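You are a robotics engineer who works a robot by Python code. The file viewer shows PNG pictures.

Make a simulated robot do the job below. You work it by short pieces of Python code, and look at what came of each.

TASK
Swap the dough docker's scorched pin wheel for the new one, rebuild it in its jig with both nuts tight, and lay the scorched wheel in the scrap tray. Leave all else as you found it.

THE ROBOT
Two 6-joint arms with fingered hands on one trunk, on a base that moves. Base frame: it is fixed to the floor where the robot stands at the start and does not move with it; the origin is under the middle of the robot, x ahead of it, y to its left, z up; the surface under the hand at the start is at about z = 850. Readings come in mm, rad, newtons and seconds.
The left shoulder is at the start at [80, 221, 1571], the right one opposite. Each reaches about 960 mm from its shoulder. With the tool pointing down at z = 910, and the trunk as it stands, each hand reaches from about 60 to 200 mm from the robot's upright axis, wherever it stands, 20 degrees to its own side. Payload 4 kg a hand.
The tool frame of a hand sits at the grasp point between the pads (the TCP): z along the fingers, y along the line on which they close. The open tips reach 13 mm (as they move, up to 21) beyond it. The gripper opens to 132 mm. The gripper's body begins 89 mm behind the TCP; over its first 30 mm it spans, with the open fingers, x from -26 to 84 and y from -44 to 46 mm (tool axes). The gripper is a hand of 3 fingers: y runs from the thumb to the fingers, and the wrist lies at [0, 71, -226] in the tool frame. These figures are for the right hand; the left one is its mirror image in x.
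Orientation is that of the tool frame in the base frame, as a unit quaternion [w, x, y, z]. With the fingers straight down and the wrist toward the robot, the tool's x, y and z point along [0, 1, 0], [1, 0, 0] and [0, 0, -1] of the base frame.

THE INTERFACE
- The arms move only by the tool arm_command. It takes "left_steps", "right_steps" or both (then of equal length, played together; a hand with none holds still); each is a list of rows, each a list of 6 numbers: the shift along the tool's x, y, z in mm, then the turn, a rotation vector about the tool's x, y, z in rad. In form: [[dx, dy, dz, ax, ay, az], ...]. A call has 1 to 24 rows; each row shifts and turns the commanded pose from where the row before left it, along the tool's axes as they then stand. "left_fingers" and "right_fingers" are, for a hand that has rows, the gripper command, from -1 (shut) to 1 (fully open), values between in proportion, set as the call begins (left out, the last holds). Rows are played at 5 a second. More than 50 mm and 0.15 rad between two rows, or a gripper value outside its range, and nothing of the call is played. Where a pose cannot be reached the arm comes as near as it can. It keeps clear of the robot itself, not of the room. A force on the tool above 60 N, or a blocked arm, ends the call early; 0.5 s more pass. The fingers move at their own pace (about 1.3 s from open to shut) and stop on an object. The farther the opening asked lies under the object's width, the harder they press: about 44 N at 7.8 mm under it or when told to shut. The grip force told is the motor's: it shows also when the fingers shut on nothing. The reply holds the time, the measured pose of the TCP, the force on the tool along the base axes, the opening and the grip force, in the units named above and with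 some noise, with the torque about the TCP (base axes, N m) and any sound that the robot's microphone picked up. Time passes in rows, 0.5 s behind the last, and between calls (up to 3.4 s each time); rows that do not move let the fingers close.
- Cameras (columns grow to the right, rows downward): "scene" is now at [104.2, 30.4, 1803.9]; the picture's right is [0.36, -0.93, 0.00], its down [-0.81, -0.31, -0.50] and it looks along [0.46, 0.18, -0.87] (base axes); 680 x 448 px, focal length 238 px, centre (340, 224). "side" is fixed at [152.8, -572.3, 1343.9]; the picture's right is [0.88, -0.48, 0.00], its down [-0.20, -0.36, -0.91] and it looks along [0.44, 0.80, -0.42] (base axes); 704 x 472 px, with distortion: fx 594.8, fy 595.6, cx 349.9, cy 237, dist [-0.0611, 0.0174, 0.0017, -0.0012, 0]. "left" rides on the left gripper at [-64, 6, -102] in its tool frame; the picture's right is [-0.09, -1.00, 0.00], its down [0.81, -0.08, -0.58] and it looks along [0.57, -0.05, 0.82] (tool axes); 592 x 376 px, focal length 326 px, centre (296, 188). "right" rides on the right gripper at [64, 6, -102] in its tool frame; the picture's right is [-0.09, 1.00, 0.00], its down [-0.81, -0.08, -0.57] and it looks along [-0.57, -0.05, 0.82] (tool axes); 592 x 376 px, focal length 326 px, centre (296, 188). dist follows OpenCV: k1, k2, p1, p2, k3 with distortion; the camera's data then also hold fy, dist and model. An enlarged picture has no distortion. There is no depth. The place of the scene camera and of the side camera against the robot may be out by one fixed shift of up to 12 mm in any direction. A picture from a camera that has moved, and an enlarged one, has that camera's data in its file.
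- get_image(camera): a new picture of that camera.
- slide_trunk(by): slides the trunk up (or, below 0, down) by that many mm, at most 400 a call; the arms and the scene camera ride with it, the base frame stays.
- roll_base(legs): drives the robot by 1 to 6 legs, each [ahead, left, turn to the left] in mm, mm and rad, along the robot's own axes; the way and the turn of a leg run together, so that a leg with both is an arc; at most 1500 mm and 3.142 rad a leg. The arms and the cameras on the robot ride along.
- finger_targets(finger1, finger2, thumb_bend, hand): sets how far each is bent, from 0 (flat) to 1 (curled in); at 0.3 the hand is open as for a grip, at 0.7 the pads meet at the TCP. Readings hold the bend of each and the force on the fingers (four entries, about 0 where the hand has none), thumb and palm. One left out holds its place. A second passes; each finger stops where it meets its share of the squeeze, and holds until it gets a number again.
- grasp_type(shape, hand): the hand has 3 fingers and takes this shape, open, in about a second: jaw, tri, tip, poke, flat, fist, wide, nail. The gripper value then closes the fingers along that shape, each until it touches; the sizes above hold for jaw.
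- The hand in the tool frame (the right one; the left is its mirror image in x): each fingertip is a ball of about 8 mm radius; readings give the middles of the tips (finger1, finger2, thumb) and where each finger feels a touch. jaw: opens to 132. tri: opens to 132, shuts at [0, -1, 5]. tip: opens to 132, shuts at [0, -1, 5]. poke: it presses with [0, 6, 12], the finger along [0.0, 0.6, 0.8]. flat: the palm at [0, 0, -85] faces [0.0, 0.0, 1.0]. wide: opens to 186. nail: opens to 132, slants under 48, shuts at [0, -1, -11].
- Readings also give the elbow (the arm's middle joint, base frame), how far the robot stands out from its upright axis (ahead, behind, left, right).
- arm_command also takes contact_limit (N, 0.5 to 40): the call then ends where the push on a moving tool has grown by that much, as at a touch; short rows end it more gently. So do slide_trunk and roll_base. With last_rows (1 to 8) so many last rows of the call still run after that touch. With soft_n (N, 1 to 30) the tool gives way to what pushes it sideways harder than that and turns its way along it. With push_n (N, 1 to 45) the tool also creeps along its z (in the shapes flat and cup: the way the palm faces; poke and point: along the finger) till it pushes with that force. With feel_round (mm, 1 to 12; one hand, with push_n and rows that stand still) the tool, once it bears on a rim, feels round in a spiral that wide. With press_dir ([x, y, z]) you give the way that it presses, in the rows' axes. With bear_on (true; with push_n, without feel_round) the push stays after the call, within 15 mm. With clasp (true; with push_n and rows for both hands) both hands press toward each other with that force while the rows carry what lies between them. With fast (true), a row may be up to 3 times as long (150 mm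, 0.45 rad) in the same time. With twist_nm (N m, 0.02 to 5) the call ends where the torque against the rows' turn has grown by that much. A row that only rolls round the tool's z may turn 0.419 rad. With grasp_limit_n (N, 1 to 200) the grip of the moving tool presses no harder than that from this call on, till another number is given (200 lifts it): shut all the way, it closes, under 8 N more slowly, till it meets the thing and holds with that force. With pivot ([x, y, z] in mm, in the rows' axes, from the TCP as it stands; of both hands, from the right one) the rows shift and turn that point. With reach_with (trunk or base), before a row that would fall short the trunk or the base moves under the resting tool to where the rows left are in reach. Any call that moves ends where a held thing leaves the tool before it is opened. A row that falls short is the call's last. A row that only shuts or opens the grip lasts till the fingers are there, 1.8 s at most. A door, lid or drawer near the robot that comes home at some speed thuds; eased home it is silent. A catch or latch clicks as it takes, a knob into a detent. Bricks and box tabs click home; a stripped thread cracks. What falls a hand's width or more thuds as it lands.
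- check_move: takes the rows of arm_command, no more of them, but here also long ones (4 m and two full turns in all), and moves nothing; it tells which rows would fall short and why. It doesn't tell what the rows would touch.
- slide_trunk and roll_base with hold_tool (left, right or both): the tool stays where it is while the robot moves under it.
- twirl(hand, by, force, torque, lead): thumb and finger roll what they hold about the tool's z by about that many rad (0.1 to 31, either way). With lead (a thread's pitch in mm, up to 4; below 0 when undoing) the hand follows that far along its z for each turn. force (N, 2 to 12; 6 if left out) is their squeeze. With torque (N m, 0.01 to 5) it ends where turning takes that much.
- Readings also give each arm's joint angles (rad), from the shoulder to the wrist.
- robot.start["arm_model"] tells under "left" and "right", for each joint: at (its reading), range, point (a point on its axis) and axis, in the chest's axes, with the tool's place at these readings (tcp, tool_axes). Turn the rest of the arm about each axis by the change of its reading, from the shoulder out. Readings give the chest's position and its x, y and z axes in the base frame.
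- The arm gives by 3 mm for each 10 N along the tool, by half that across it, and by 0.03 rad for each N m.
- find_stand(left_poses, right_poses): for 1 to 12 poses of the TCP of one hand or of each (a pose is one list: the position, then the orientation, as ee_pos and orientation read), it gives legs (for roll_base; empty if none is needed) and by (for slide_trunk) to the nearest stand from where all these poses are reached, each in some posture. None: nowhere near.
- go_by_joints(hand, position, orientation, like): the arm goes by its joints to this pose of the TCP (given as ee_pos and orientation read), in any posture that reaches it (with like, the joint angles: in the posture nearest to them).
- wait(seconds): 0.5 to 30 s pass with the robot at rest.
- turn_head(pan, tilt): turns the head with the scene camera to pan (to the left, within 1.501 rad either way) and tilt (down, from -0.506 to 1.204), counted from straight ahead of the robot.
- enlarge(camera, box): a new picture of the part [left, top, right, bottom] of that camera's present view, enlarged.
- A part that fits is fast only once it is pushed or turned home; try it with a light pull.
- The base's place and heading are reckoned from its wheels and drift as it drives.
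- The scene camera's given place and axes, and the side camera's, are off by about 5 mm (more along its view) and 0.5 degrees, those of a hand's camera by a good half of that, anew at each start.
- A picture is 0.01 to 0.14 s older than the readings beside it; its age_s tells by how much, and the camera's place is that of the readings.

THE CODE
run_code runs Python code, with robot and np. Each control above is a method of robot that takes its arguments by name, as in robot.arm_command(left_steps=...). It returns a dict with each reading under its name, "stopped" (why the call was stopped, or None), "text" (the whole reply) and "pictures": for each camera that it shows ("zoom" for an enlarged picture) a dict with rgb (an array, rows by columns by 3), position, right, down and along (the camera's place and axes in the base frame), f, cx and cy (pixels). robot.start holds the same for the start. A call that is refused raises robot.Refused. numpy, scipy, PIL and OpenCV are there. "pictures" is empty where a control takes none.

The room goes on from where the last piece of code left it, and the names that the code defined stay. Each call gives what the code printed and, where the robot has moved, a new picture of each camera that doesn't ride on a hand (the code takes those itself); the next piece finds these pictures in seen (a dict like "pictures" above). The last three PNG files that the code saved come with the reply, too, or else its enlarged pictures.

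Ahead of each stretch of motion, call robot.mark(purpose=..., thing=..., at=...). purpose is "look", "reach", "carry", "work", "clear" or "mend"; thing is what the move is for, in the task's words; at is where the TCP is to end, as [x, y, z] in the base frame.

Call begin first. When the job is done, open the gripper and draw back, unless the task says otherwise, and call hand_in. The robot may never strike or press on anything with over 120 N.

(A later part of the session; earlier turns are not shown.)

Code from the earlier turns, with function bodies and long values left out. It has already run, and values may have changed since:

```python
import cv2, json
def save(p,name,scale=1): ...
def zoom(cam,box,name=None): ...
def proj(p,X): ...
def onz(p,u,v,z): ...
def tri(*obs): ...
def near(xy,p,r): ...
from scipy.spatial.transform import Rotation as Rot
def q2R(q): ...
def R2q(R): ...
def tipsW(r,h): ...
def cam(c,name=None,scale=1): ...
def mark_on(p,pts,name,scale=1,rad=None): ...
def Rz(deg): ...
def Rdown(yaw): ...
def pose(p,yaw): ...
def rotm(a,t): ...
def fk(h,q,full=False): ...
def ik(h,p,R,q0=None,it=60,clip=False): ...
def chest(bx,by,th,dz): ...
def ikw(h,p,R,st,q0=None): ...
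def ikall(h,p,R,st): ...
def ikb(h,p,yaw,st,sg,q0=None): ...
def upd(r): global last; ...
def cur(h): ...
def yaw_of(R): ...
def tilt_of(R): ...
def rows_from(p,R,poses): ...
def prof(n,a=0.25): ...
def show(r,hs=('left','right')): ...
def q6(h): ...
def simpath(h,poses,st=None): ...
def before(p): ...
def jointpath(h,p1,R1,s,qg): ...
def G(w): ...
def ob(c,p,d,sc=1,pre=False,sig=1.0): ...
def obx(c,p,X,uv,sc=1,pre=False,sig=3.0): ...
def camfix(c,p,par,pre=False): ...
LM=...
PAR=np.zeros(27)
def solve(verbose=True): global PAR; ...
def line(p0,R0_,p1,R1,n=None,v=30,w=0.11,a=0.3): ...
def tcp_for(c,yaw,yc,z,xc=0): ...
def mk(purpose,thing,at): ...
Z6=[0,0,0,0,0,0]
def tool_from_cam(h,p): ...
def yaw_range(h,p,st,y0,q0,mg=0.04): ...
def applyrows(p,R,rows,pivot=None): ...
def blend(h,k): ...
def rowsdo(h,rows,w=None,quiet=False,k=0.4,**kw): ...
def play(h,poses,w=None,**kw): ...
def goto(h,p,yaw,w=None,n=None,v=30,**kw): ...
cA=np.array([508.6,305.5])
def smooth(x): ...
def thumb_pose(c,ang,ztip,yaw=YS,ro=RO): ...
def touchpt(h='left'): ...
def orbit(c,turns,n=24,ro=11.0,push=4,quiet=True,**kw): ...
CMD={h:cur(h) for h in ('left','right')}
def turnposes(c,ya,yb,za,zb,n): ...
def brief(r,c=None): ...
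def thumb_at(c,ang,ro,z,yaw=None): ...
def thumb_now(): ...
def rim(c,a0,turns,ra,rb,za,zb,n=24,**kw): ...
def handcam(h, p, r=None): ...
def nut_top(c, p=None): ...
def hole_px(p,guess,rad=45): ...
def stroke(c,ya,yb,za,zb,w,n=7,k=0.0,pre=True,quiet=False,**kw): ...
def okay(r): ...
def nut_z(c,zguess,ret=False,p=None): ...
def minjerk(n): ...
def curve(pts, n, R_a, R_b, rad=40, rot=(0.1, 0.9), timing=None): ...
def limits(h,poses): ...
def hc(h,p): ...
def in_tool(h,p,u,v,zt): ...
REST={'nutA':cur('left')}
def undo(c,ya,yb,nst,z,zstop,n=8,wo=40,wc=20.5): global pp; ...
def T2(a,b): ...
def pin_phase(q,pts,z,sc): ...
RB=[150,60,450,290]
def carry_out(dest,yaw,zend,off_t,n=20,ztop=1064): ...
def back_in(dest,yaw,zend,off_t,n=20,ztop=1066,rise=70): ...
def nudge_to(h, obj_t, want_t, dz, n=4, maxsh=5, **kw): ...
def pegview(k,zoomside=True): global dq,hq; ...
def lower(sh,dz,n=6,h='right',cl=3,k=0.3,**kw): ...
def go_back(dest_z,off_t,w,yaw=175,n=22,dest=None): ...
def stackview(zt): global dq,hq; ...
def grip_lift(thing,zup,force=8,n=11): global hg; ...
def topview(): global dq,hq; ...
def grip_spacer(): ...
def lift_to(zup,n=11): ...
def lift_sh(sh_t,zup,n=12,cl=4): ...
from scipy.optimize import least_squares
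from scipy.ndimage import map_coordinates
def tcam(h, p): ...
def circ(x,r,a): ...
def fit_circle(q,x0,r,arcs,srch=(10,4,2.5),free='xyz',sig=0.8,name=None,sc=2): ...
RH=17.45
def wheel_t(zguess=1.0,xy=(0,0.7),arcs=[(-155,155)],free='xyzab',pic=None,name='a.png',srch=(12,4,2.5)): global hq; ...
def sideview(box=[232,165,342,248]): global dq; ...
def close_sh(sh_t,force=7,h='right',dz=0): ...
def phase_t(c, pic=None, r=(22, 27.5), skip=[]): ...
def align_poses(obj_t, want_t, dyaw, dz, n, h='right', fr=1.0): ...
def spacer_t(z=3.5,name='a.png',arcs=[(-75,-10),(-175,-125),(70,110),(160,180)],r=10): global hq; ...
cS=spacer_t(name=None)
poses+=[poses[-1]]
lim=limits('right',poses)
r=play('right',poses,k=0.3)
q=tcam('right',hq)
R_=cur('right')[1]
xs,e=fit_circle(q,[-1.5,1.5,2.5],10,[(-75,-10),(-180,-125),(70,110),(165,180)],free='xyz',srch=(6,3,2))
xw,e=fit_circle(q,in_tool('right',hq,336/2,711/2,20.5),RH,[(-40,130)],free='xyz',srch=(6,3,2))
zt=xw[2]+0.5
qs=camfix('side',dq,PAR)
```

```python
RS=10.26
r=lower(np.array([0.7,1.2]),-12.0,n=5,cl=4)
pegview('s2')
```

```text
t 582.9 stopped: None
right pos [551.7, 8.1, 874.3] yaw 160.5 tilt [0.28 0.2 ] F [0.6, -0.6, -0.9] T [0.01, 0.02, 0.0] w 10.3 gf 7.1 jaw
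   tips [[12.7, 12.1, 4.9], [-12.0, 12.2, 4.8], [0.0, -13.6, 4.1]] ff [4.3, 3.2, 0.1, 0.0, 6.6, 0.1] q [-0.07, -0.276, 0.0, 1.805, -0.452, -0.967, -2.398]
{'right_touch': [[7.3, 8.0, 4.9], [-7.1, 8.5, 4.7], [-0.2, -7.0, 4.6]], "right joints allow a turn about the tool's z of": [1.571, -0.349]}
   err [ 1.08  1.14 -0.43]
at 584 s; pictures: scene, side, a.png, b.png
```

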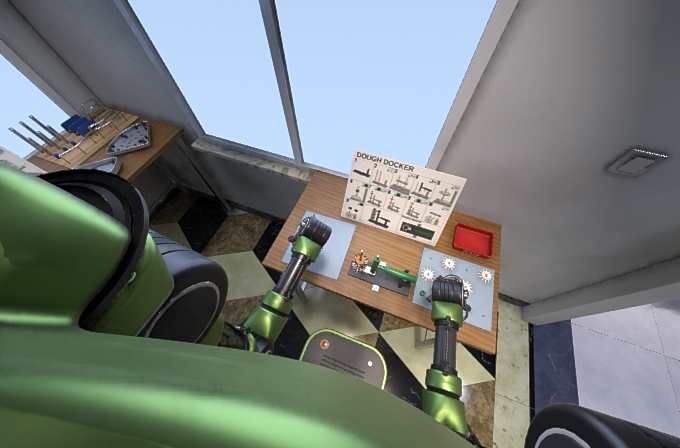

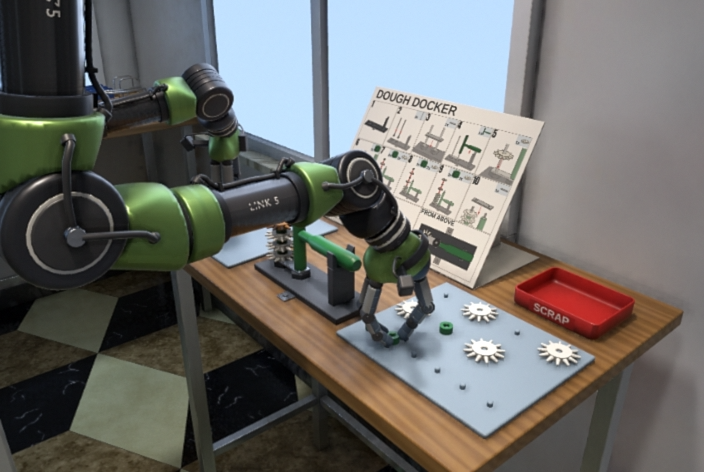

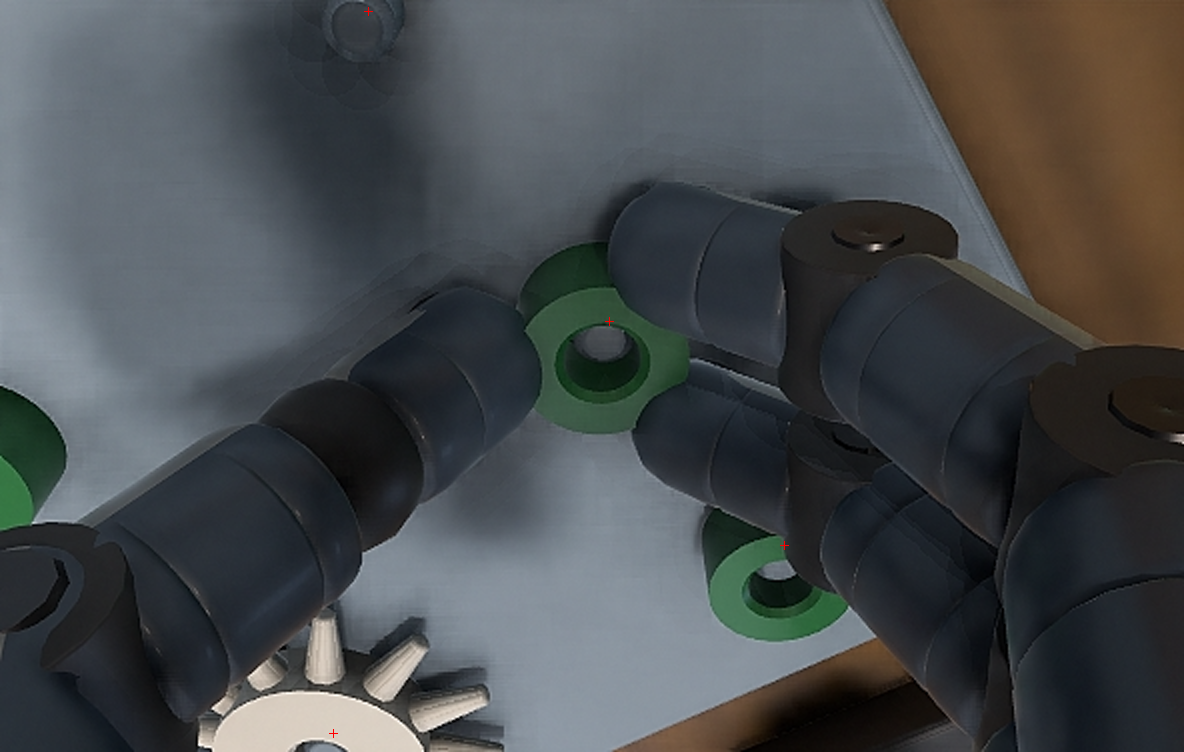

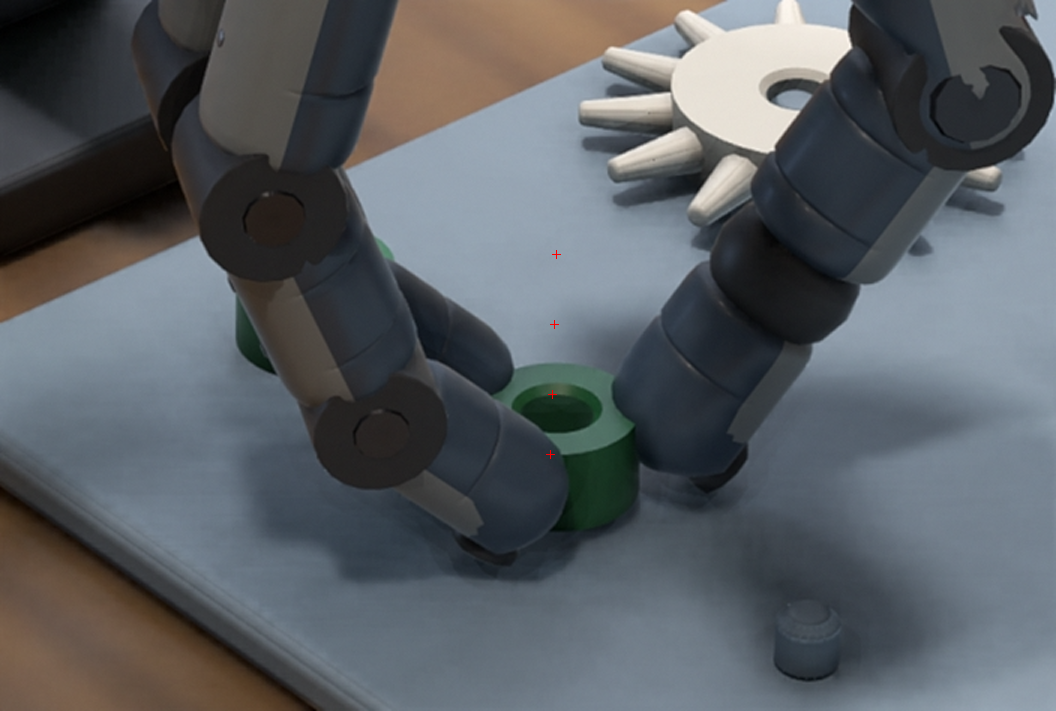

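```python
REST['S4']=(CMD['right'][0].copy(),CMD['right'][1].copy())
mk('reach','scorched pin wheel',tcp_for(cA,175.5,-2.4,944.5))
r=go_back(957,(-0.8,-2.4),66,yaw=175.5,n=22)
c=wheel_t(13,(-1,-2.4),srch=(16,6,2.5));ph=phase_t(c);print(ph);sideview([232,150,342,248])
```

```text
(np.float64(38.3), np.float64(0.029), np.float64(0.32), np.float64(0.0001))
t 589.7 stopped: None
right pos [508.7, 305.2, 955.5] yaw 175.2 tilt [-0.08 -0.08] F [0.0, 0.1, -0.7] T [-0.01, -0.02, -0.01] w 65.4 gf 0.1 jaw
   tips [[11.4, 41.1, 4.9], [-11.2, 41.2, 4.6], [-0.2, -42.1, 3.9]] ff [0.0, 0.1, 0.0, 0.1, 0.1, 0.0] q [-0.829, 0.08, 0.0, 1.688, -0.614, -1.429, -2.07]
{"right joints allow a turn about the tool's z of": [0.698, -0.698]}
   err [ 2.56  0.31 -1.5 ]
hub top (tool) [-1.27 -1.78 11.46] | with tilt [-1.26 -1.78 11.45] [-0.05  0.06] res 0.10 0.11
(np.float64(-14.75), np.float32(2.61))
at 591 s; pictures: scene, side, a.png, b.png
```

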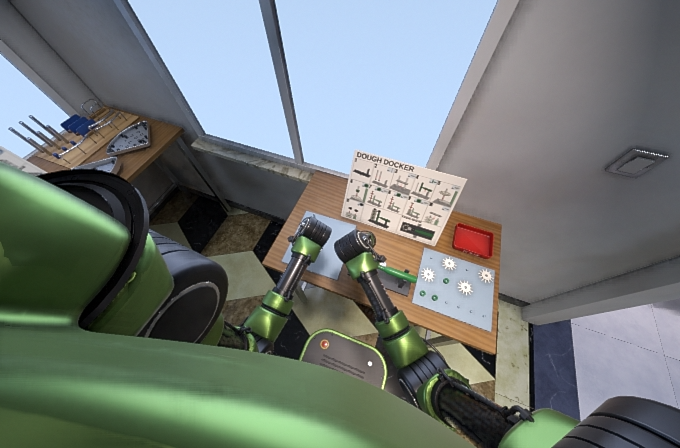

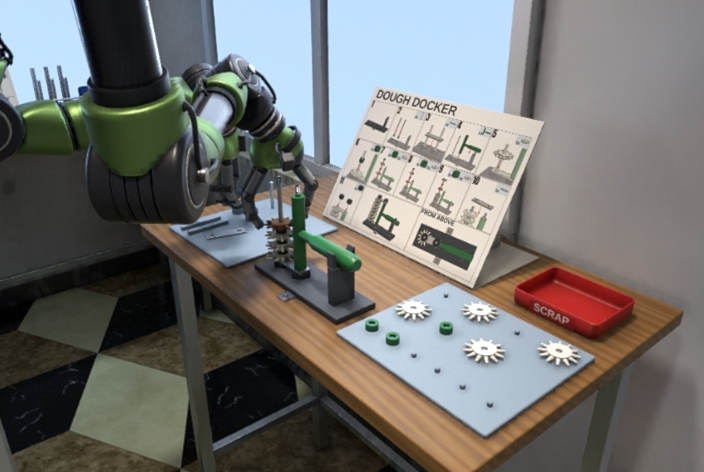

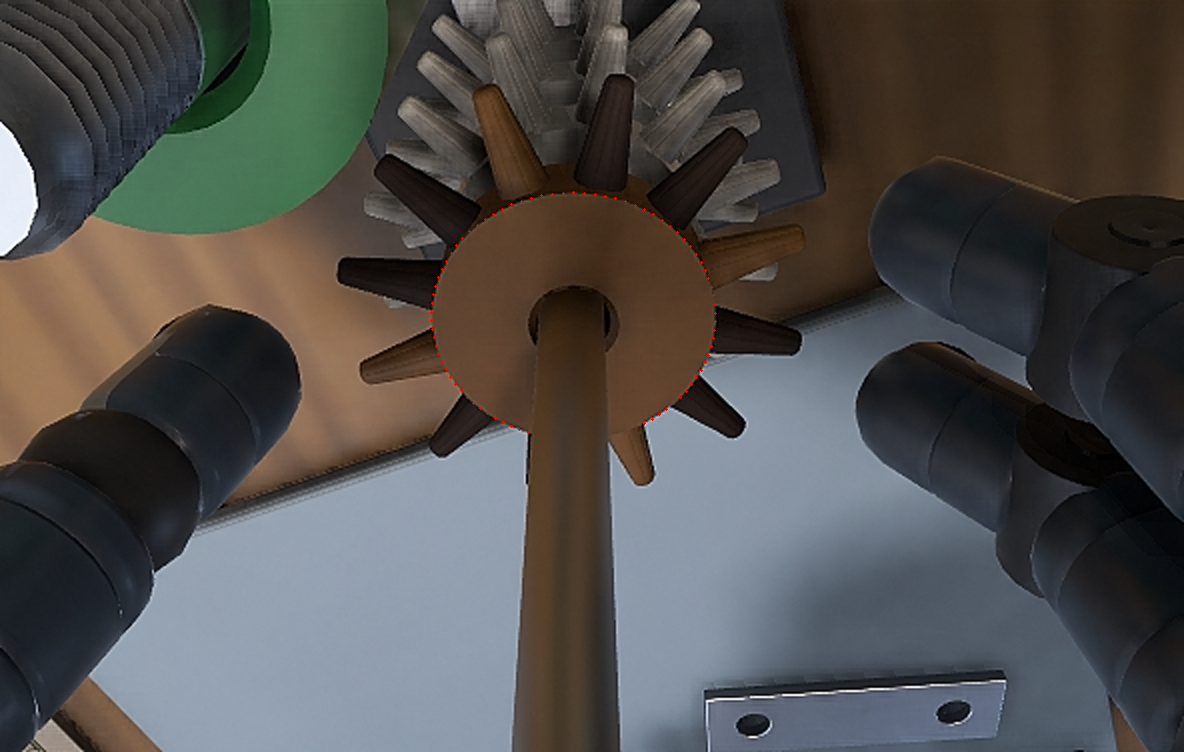

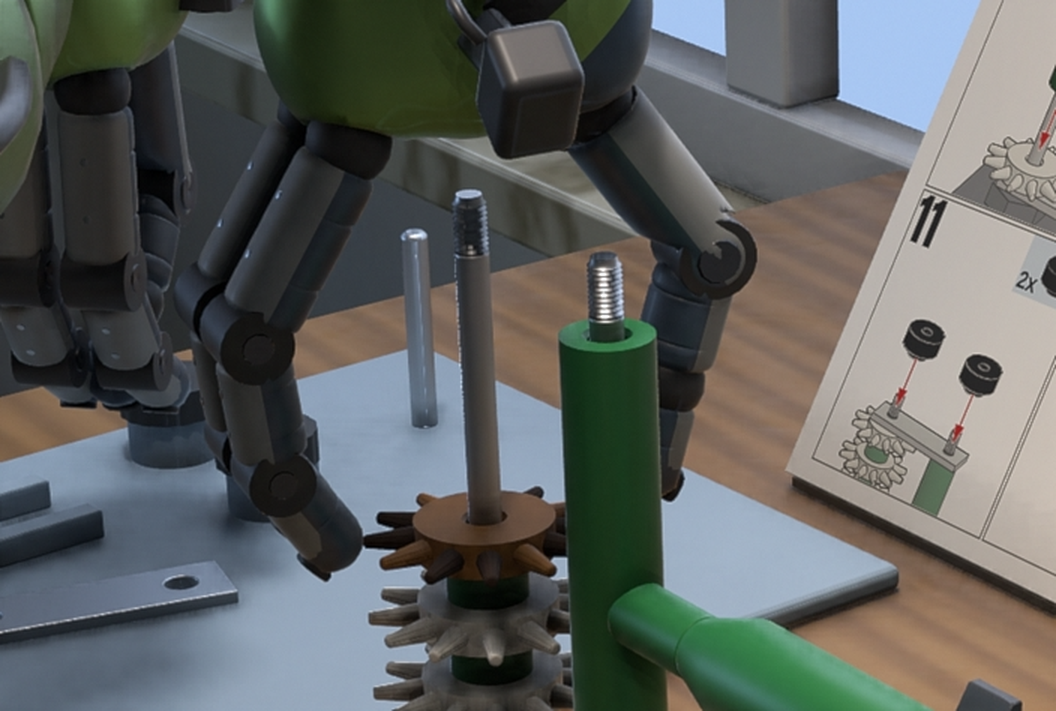

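```python
q=tcam('right',hq)
def fit_ball(q,x0,arc,r=7.7,free=(0,1)):
    g=np.log(cv2.GaussianBlur(q['rgb'].astype(np.float32),(0,0),0.8)+12);x=np.r_[x0,r].astype(float);a=np.radians(np.arange(*arc,3.0));free=list(free)
    def outl(x):
        d=x[:3]-q['position'];L=np.linalg.norm(d);d/=L;e1=q['right']-d*(d@q['right']);e1/=np.linalg.norm(e1);e2=np.cross(d,e1)
        return proj(q,x[:3]+x[3]/np.sqrt(1-(x[3]/L)**2)*(np.cos(a)[:,None]*e1+np.sin(a)[:,None]*e2))
    for s in (8,4,2):
        P=outl(x);n=P-proj(q,x[:3]);n/=np.linalg.norm(n,axis=1)[:,None];t=np.arange(-s,s,0.1);Q=P[:,None]+t[None,:,None]*n[:,None]
        V=np.stack([map_coordinates(g[...,c],[Q[...,1]-0.5,Q[...,0]-0.5],order=3) for c in range(3)],-1);E=Q[np.arange(len(a)),np.linalg.norm(np.gradient(V,axis=1),axis=2).argmax(1)]
        def res(y):
            xx=x.copy();xx[free]=y;return ((outl(xx)-E)*n).sum(1)
        o=least_squares(res,x[free],loss='cauchy',f_scale=.5);x[free]=o.x
    return x,np.median(abs(o.fun))
for x0,arc in (([12,41,5],(110,230)),([-12,41,5],(120,240)),([0,-42,4],(-40,60))):
    print(fit_ball(q,x0,arc),fit_ball(q,x0,arc,free=(0,1,3)))
```

```text
(array([10.59, 39.76,  5.  ,  7.7 ]), np.float64(0.27617432201453196)) (array([10.47, 39.51,  5.  ,  7.44]), np.float64(0.27023697252087847))
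(array([-13.07,  40.04,   5.  ,   7.7 ]), np.float64(0.1898473306434736)) (array([-13.1 ,  40.37,   5.  ,   7.98]), np.float64(0.18094491561217463))
(array([ -1.96, -42.64,   4.  ,   7.7 ]), np.float64(0.34990104814190365)) (array([ -1.49, -44.98,   4.  ,   9.91]), np.float64(0.21566224256606853))
at 591 s; pictures: none, as the robot has not moved
```

```python
WG=np.array([-1.35,0.35])
r=play('right',align_poses((-1.3,-1.9),WG,-0.25,4.3,2),k=0.0)
p0,R_=CMD['right']
r=play('right',[(p0,R_)]+line(p0,R_,p0+[0,0,-10.0],R_,n=4),w=34,k=0.1,contact_limit=4)
c=wheel_t(5.7,WG,arcs=[(-65,40),(-155,-125),(75,100)]);print(phase_t(c,skip=[60,120,270]));sideview([245,195,315,245])
```

```text
shift [ 2.23 -0.23  0.  ] turn -0.25 dz 4.3
t 593.5 stopped: None
right pos [510.2, 304.8, 960.3] yaw 175.2 tilt [-0.01 -0.16] F [-0.2, -0.9, -0.6] T [0.0, -0.01, 0.01] w 65.4 gf 0.0 jaw
   tips [[11.4, 41.1, 4.9], [-11.2, 41.2, 4.6], [-0.2, -42.1, 3.9]] ff [0.1, 0.1, 0.0, 0.0, 0.0, 0.0] q [-0.826, 0.084, 0.0, 1.698, -0.613, -1.44, -2.08]
{"right joints allow a turn about the tool's z of": [0.873, -0.698]}
   err [ 0.8   0.02 -0.4 ]
t 596.0 stopped: stopped in row 5 (right hand): the force on the tool changed by as much as was asked; the commanded pose now lies on the row's line, as far along as the tool got
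right pos [509.2, 305.5, 955.1] yaw 175.2 tilt [-0.08 -0.08] F [-0.1, 0.0, 0.0] T [-0.01, 0.01, 0.0] w 35.0 gf 0.1 jaw
   tips [[11.5, 24.4, 4.9], [-11.9, 25.2, 5.9], [-0.8, -26.1, 3.4]] ff [0.1, 0.1, 0.1, 0.1, 0.0, 0.0] q [-0.826, 0.082, 0.0, 1.686, -0.613, -1.428, -2.07]
{"right joints allow a turn about the tool's z of": [0.698, -0.698], 'stopped in row 5 (right hand)': "the force on the tool changed by as much as was asked; the commanded pose now lies on the row's line, as far along as the tool got"}
   err [-0.2   0.72  4.4 ]
hub top (tool) [-0.68 -0.    8.74] | with tilt [-1.14 -0.45 10.1 ] [4.45 0.87] res 0.20 0.15
(np.float64(12.25), np.float32(1.77))
at 597 s; pictures: scene, side, a.png, b.png
```

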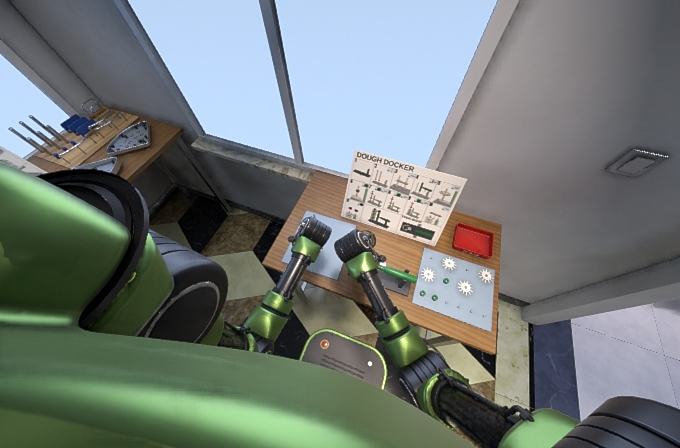

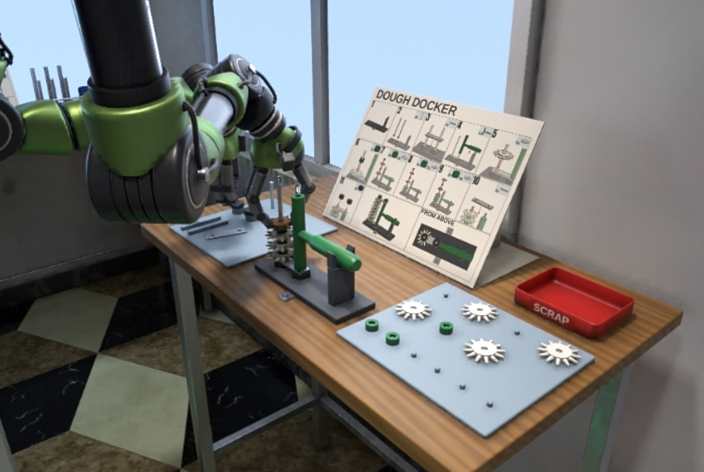

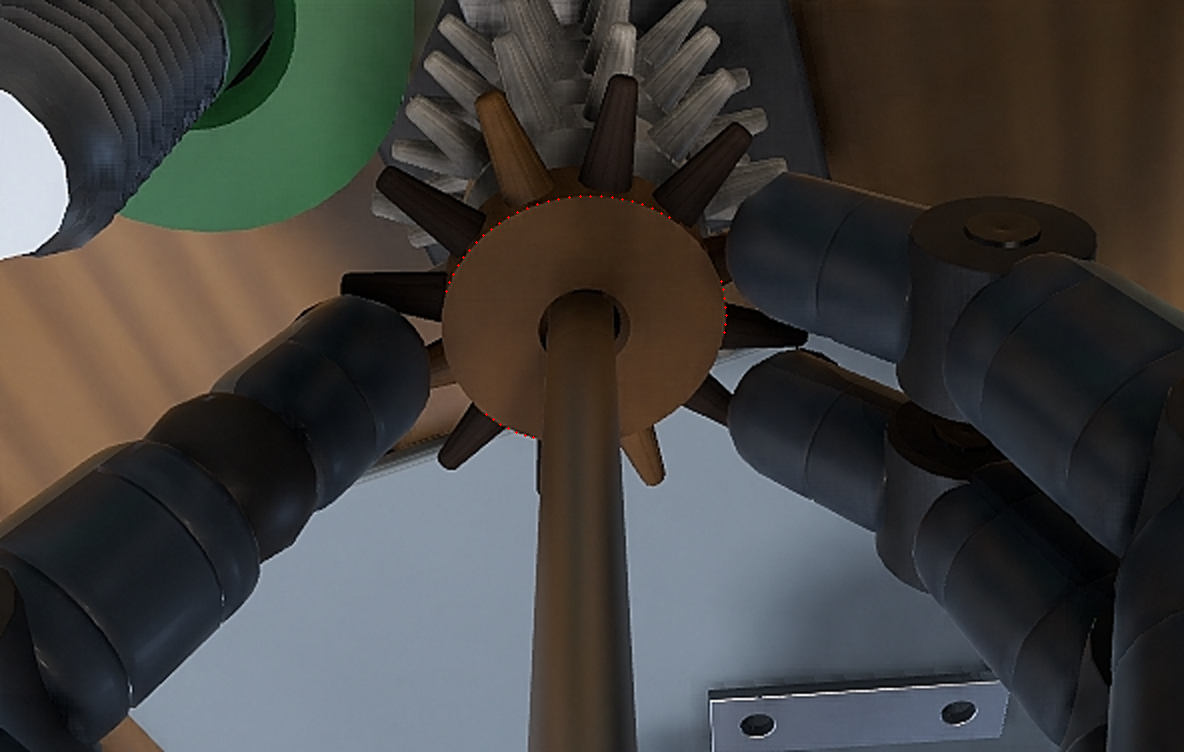

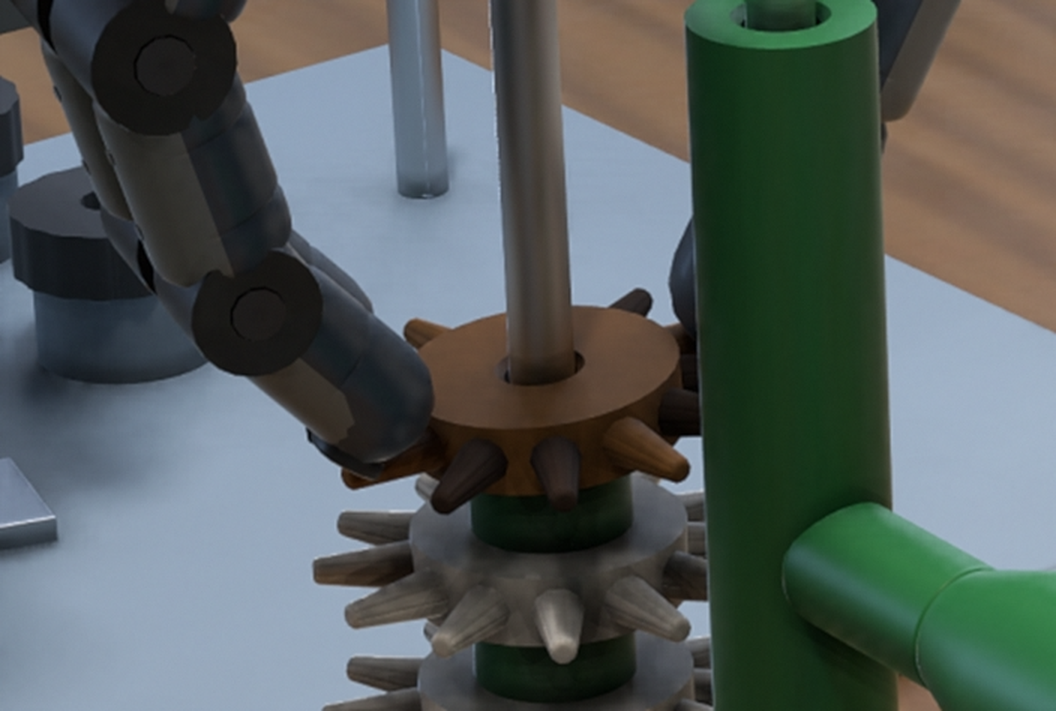

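```python
WE=np.array([-1.3,-2.5])
mk('mend','scorched pin wheel',tcp_for(cA,175.5,-2.4,944.5))
p0,R_=CMD['right'];pe=p0+R_@np.array([0,2.3,0])+[0,0,-8.3]
poses=[(p0+[0,0,1.0],R_),(p0+[0,0,1.0],R_)]+line(p0+[0,0,1.0],R_,pe,R_,n=4)
r=play('right',poses,w=66,k=0.0,contact_limit=3)
c=wheel_t(1.5,WE,srch=(16,6,2.5));ph=phase_t(c);print(ph);sideview([232,150,342,248])
```

```text
t 598.6 stopped: None
right pos [507.3, 304.0, 946.6] yaw 175.2 tilt [-0.08 -0.08] F [-0.7, -0.5, 0.9] T [0.01, -0.02, -0.03] w 65.8 gf 0.0 jaw
   tips [[12.7, 41.0, 6.3], [-11.4, 40.9, 6.0], [0.6, -42.0, 4.6]] ff [0.1, 0.0, 0.0, 0.0, 0.0, 0.0] q [-0.829, 0.077, 0.0, 1.663, -0.618, -1.408, -2.053]
{"right joints allow a turn about the tool's z of": [0.524, -0.698]}
   err [ 0.39 -1.69 -0.2 ]
hub top (tool) [-1.53 -3.43  1.97] | with tilt [-1.52 -3.43  1.97] [-0.05  0.05] res 0.16 0.16
(np.float64(14.25), np.float32(2.58))
at 600 s; pictures: scene, side, a.png, b.png
```

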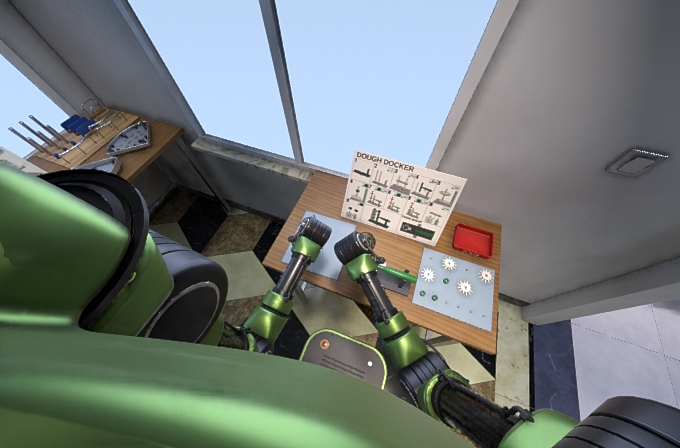

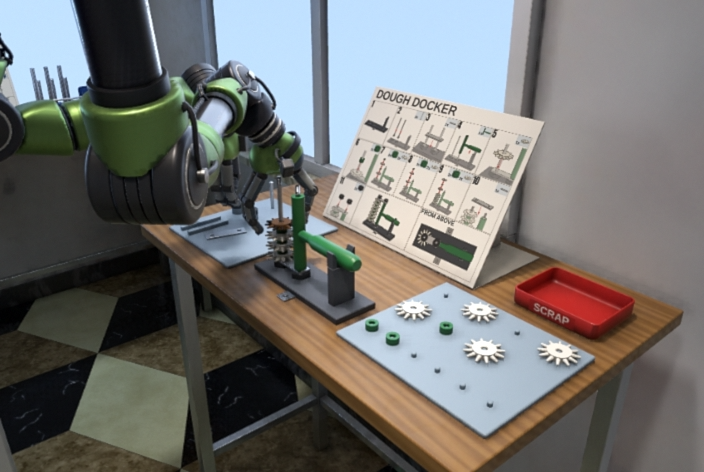

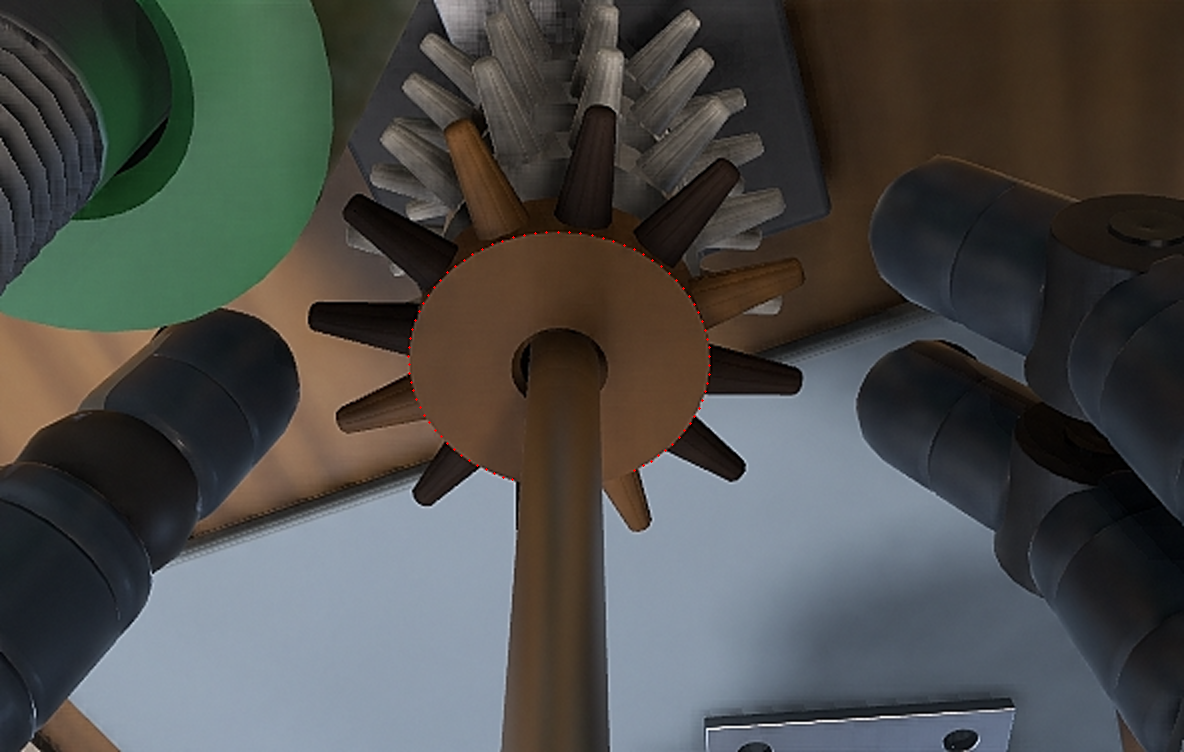

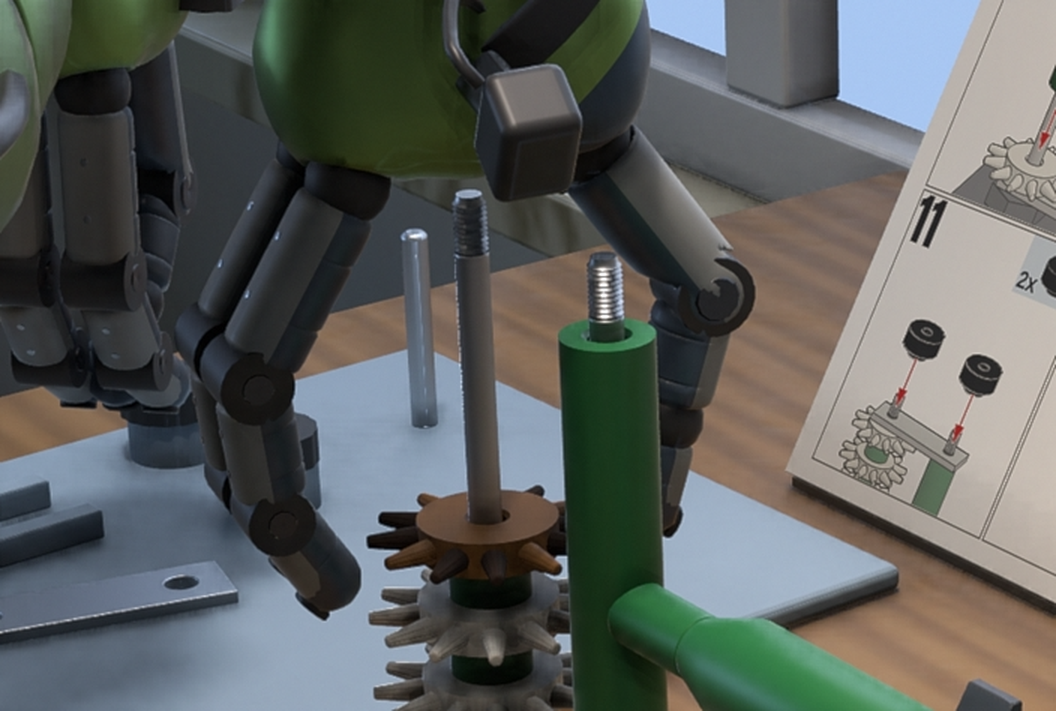

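```python
r=close_sh((-0.2,-0.3),7.5,dz=1.4)
r=rowsdo('right',[Z6],k=0.1) if r['right_finger forces'][4]<4 else r
c=wheel_t(0.5,WE);sideview([232,150,342,248])
```

```text
t 602.7 stopped: None
right pos [507.9, 306.4, 945.7] yaw 175.2 tilt [-0.08 -0.08] F [0.3, 0.1, 0.5] T [0.02, 0.01, -0.02] w 48.9 gf 7.4 jaw
   tips [[12.6, 31.4, 4.5], [-12.0, 32.6, 4.4], [-0.4, -33.0, 3.8]] ff [2.7, 2.1, 0.0, 0.0, 5.3, 0.1] q [-0.829, 0.077, 0.0, 1.66, -0.618, -1.405, -2.051]
{'left_mean force': [-0.22, 0.12, -0.04], 'right_mean force': [-0.07, -0.16, 0.24], 'right_touch': [[10.5, 25.9, 4.5], [-7.6, 25.5, 5.2], [-0.4, -29.7, 4.1]], "right joints allow a turn about the tool's z of": [0.524, -0.698]}
   err [0.68 0.54 0.3 ]
hub top (tool) [-1.05 -2.74  0.46] | with tilt [-1.04 -2.74  0.43] [-0.01  0.06] res 0.11 0.12
at 603 s; pictures: scene, side, a.png, b.png
```

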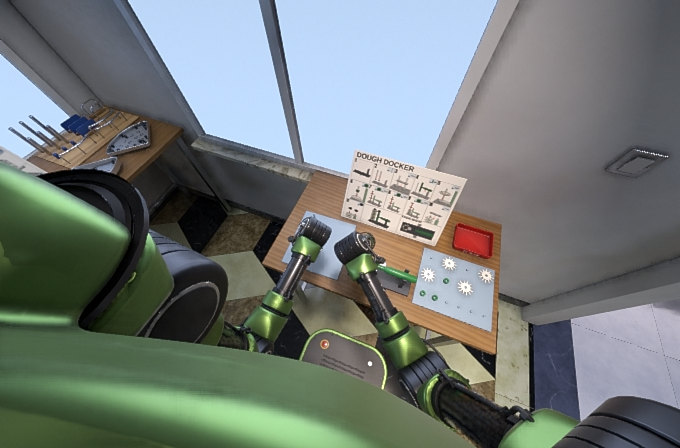

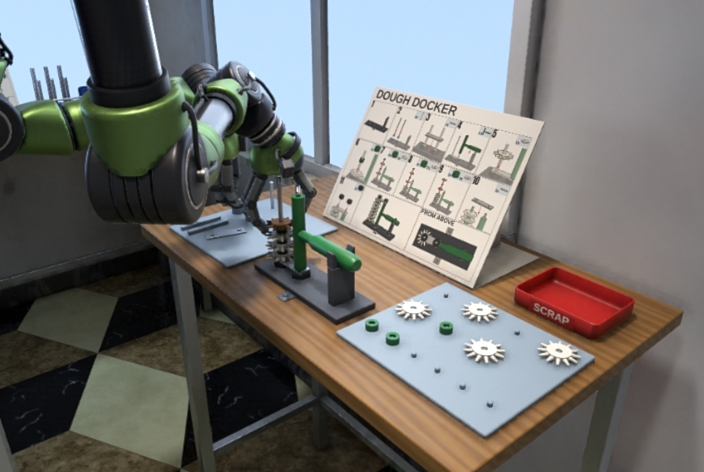

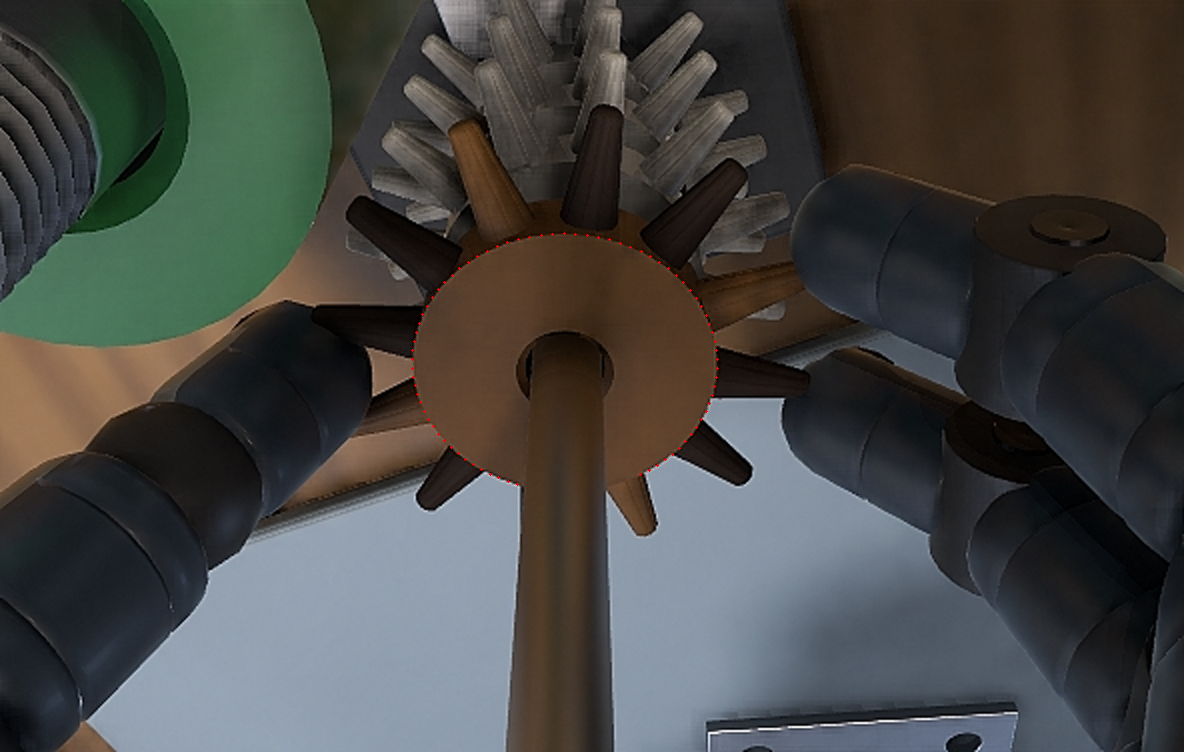

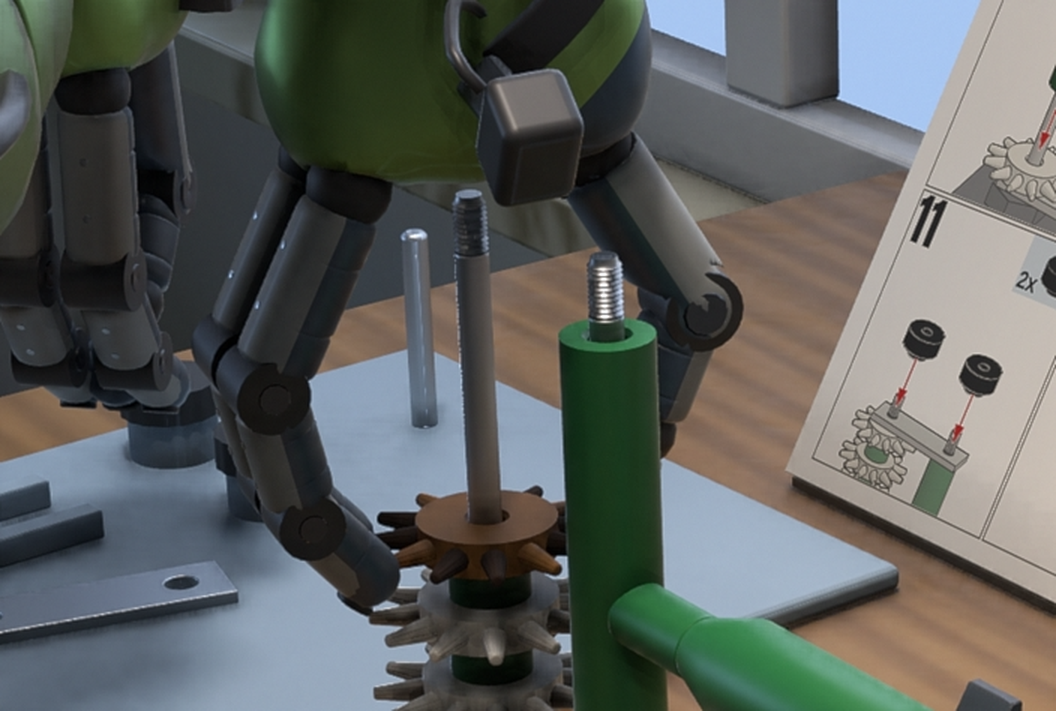

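```python
mk('carry','scorched pin wheel',[853,-42,868])
r=lift_sh((0,0.2),1046,n=15)
c=wheel_t(0.5,WE,arcs=[(-180,180)],name=None)
pt_=zoom('side',[500,255,650,350]);save(pt_,'a.png',1.6)
ps_=zoom('scene',[440,210,510,290]);save(ps_,'b.png',1.6)
for yw in (110,120,130,140):
    print(yw,limits('right',carry_out(np.array([855,-42]),yw,868,c[:2],n=22)))
```

```text
t 608.3 stopped: None
right pos [507.2, 307.5, 1045.8] yaw 175.2 tilt [-0.08 -0.08] F [0.2, 0.6, 0.9] T [0.03, 0.0, -0.02] w 47.1 gf 7.2 jaw
   tips [[12.6, 31.4, 4.5], [-11.9, 30.5, 5.3], [0.1, -32.4, 4.6]] ff [3.7, 3.1, 0.0, 0.0, 9.3, 0.1] q [-0.833, 0.133, 0.0, 1.892, -0.611, -1.642, -2.213]
{'right_touch': [[10.0, 26.2, 4.9], [-7.4, 26.3, 5.4], [0.3, -29.2, 5.3]], "right joints allow a turn about the tool's z of": [0.524, -0.698]}
   err [ 0.11  1.57 -0.2 ]
hub top (tool) [-0.65 -2.97  0.6 ] | with tilt [-0.76 -2.98  0.77] [-0.56 -0.39] res 0.18 0.11
110 (np.float64(44.3), np.float64(0.124), np.float64(0.35), np.float64(0.106))
120 (np.float64(44.3), np.float64(0.105), np.float64(0.29), np.float64(0.0902))
130 (np.float64(44.3), np.float64(0.086), np.float64(0.21), np.float64(0.0602))
140 (np.float64(44.3), np.float64(0.067), np.float64(-0.01), np.float64(0.0176))
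at 609 s; pictures: scene, side, a.png, b.png
```

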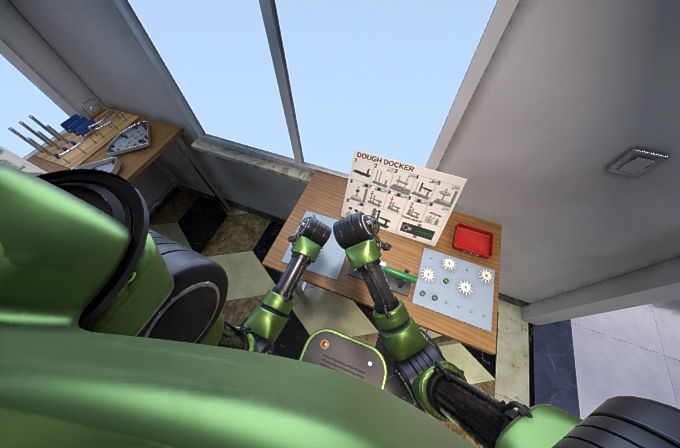

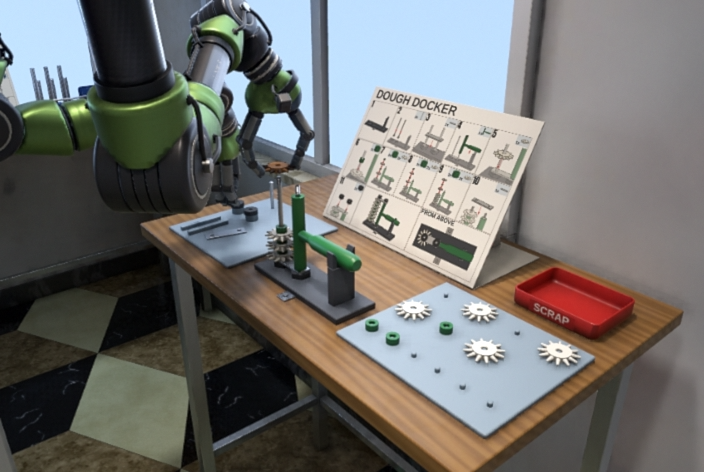

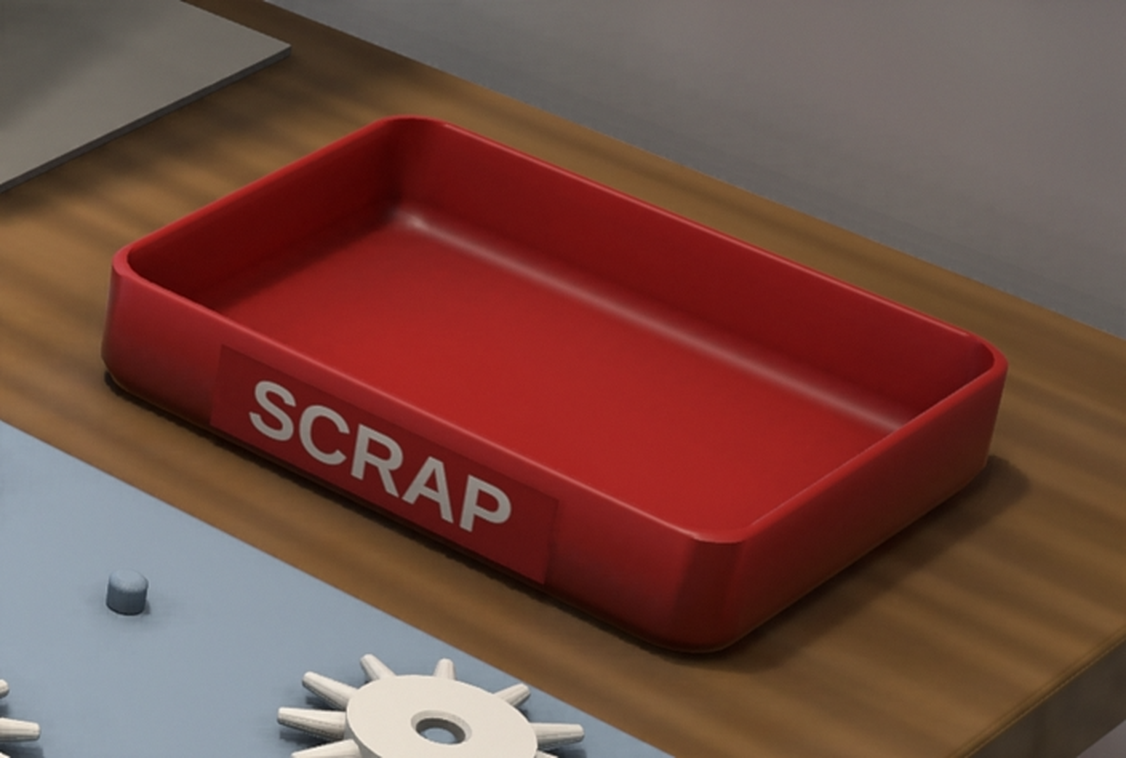

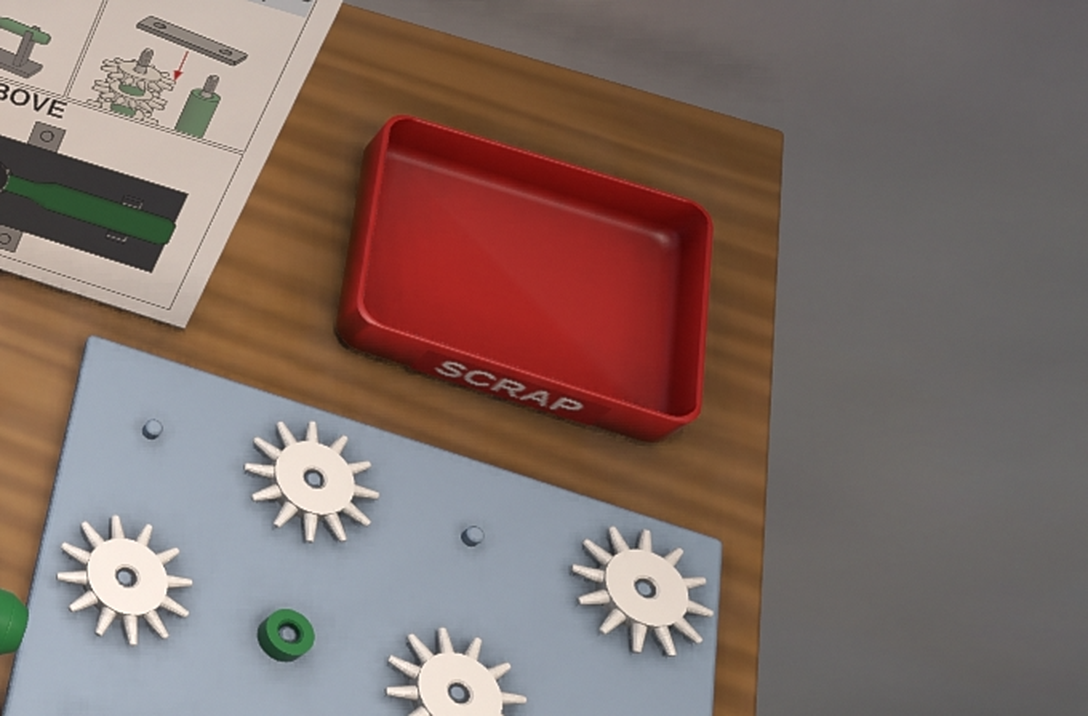

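```python
qs=camfix('side',pt_,PAR);qc=camfix('scene',ps_,PAR)
pairs={'nl':((100,258),(352,316)),'fl':((408,108),(388,110)),'fr':((1024,352),(713,207)),'nr':((722,556),(699,424))}
TR={}
for k,(a,b) in pairs.items():
    X,e=tri((qs,a[0]/1.6,a[1]/1.6),(qc,b[0]/1.6,b[1]/1.6));TR[k]=X;print(k,X,e)
for nm,a,b in (('new',(440,731),(645,587)),('w6',(127,579),(473,537))):
    print(nm,tri((qs,a[0]/1.6,a[1]/1.6),(qc,b[0]/1.6,b[1]/1.6)))
tc=np.mean(list(TR.values()),0);print(tc)
for x,y in ((855,-42),(845,-44),(838,-45),(832,-46)):
    for yw in (115,125,135,145):
        out=[]
        for tl in (0,6,12):
            Rt=Rot.from_rotvec(np.radians(-tl)*np.array([0,1,0])).as_matrix()@Rdown(yw)
            p=np.array([x,y,868.]);o=simpath('right',line(*CMD['right'],[700,0,1000],Rt,n=8)+line([700,0,1000],Rt,p,Rt,n=8))
            out.append((round(o[-1][1],3),round(o[-1][2],2),int(o[-1][3]),round(o[-1][0][2],2)))
        print(x,y,yw,[tuple(float(z) for z in t) for t in out])
```

```text
nl [785.82  16.86 879.94] [0.1, 0.1]
fl [901.16  36.16 879.66] [0.78, 0.78]
fr [ 926.15 -109.9   881.76] [0.78, 0.78]
nr [ 811.39 -130.32  880.06] [1.86, 1.86]
new (array([ 732.2 , -133.7 ,  867.73]), [0.71, 0.71])
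w6 (array([718.53, -64.74, 865.41]), [0.19, 0.19])
[856.13 -46.8  880.35]
855 -42 115 [(0.106, 0.33, 2.0, 0.37), (0.062, 0.17, 2.0, 0.2), (0.0, 0.37, 2.0, 0.41)]
855 -42 125 [(0.074, -0.01, 2.0, 0.02), (0.018, 0.17, 2.0, 0.21), (0.0, 0.52, 2.0, 0.56)]
855 -42 135 [(0.045, -0.01, 2.0, 0.02), (0.0, 0.41, 2.0, 0.45), (0.0, 0.62, 2.0, 0.65)]
855 -42 145 [(0.016, 0.44, 2.0, 0.48), (0.0, 0.53, 2.0, 0.57), (0.0, 0.68, 2.0, 0.72)]
845 -44 115 [(0.073, -0.01, 2.0, 0.02), (0.022, 0.21, 2.0, 0.25), (0.0, 0.53, 2.0, 0.57)]
845 -44 125 [(0.05, 0.29, 2.0, 0.32), (0.0, 0.43, 2.0, 0.47), (0.0, 0.63, 2.0, 0.67)]
845 -44 135 [(0.006, 0.22, 2.0, 0.26), (0.0, 0.56, 2.0, 0.59), (0.0, 0.71, 2.0, 0.74)]
845 -44 145 [(0.0, 0.42, 2.0, 0.46), (0.0, 0.64, 2.0, 0.68), (0.0, 0.76, 2.0, 0.8)]
838 -45 115 [(0.052, -0.01, 2.0, 0.02), (0.0, 0.37, 2.0, 0.4), (0.0, 0.61, 2.0, 0.65)]
838 -45 125 [(0.092, 0.18, 2.0, 0.21), (0.0, 0.53, 2.0, 0.57), (0.0, 0.7, 2.0, 0.73)]
838 -45 135 [(0.0, 0.39, 2.0, 0.43), (0.0, 0.63, 2.0, 0.67), (0.0, 0.76, 2.0, 0.8)]
838 -45 145 [(0.0, 0.53, 2.0, 0.56), (0.0, 0.7, 2.0, 0.74), (0.0, 0.81, 2.0, 0.85)]
832 -46 115 [(0.048, 0.12, 2.0, 0.15), (0.0, 0.48, 2.0, 0.51), (0.0, 0.67, 2.0, 0.7)]
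832 -46 125 [(0.0, 0.28, 2.0, 0.32), (0.0, 0.6, 2.0, 0.64), (0.0, 0.74, 2.0, 0.78)]
832 -46 135 [(0.0, 0.49, 2.0, 0.53), (0.0, 0.69, 2.0, 0.72), (0.0, 0.8, 2.0, 0.84)]
832 -46 145 [(0.0, 0.6, 2.0, 0.63), (0.0, 0.75, 2.0, 0.79), (0.0, 0.85, 2.0, 0.89)]
at 609 s; pictures: none, as the robot has not moved
```

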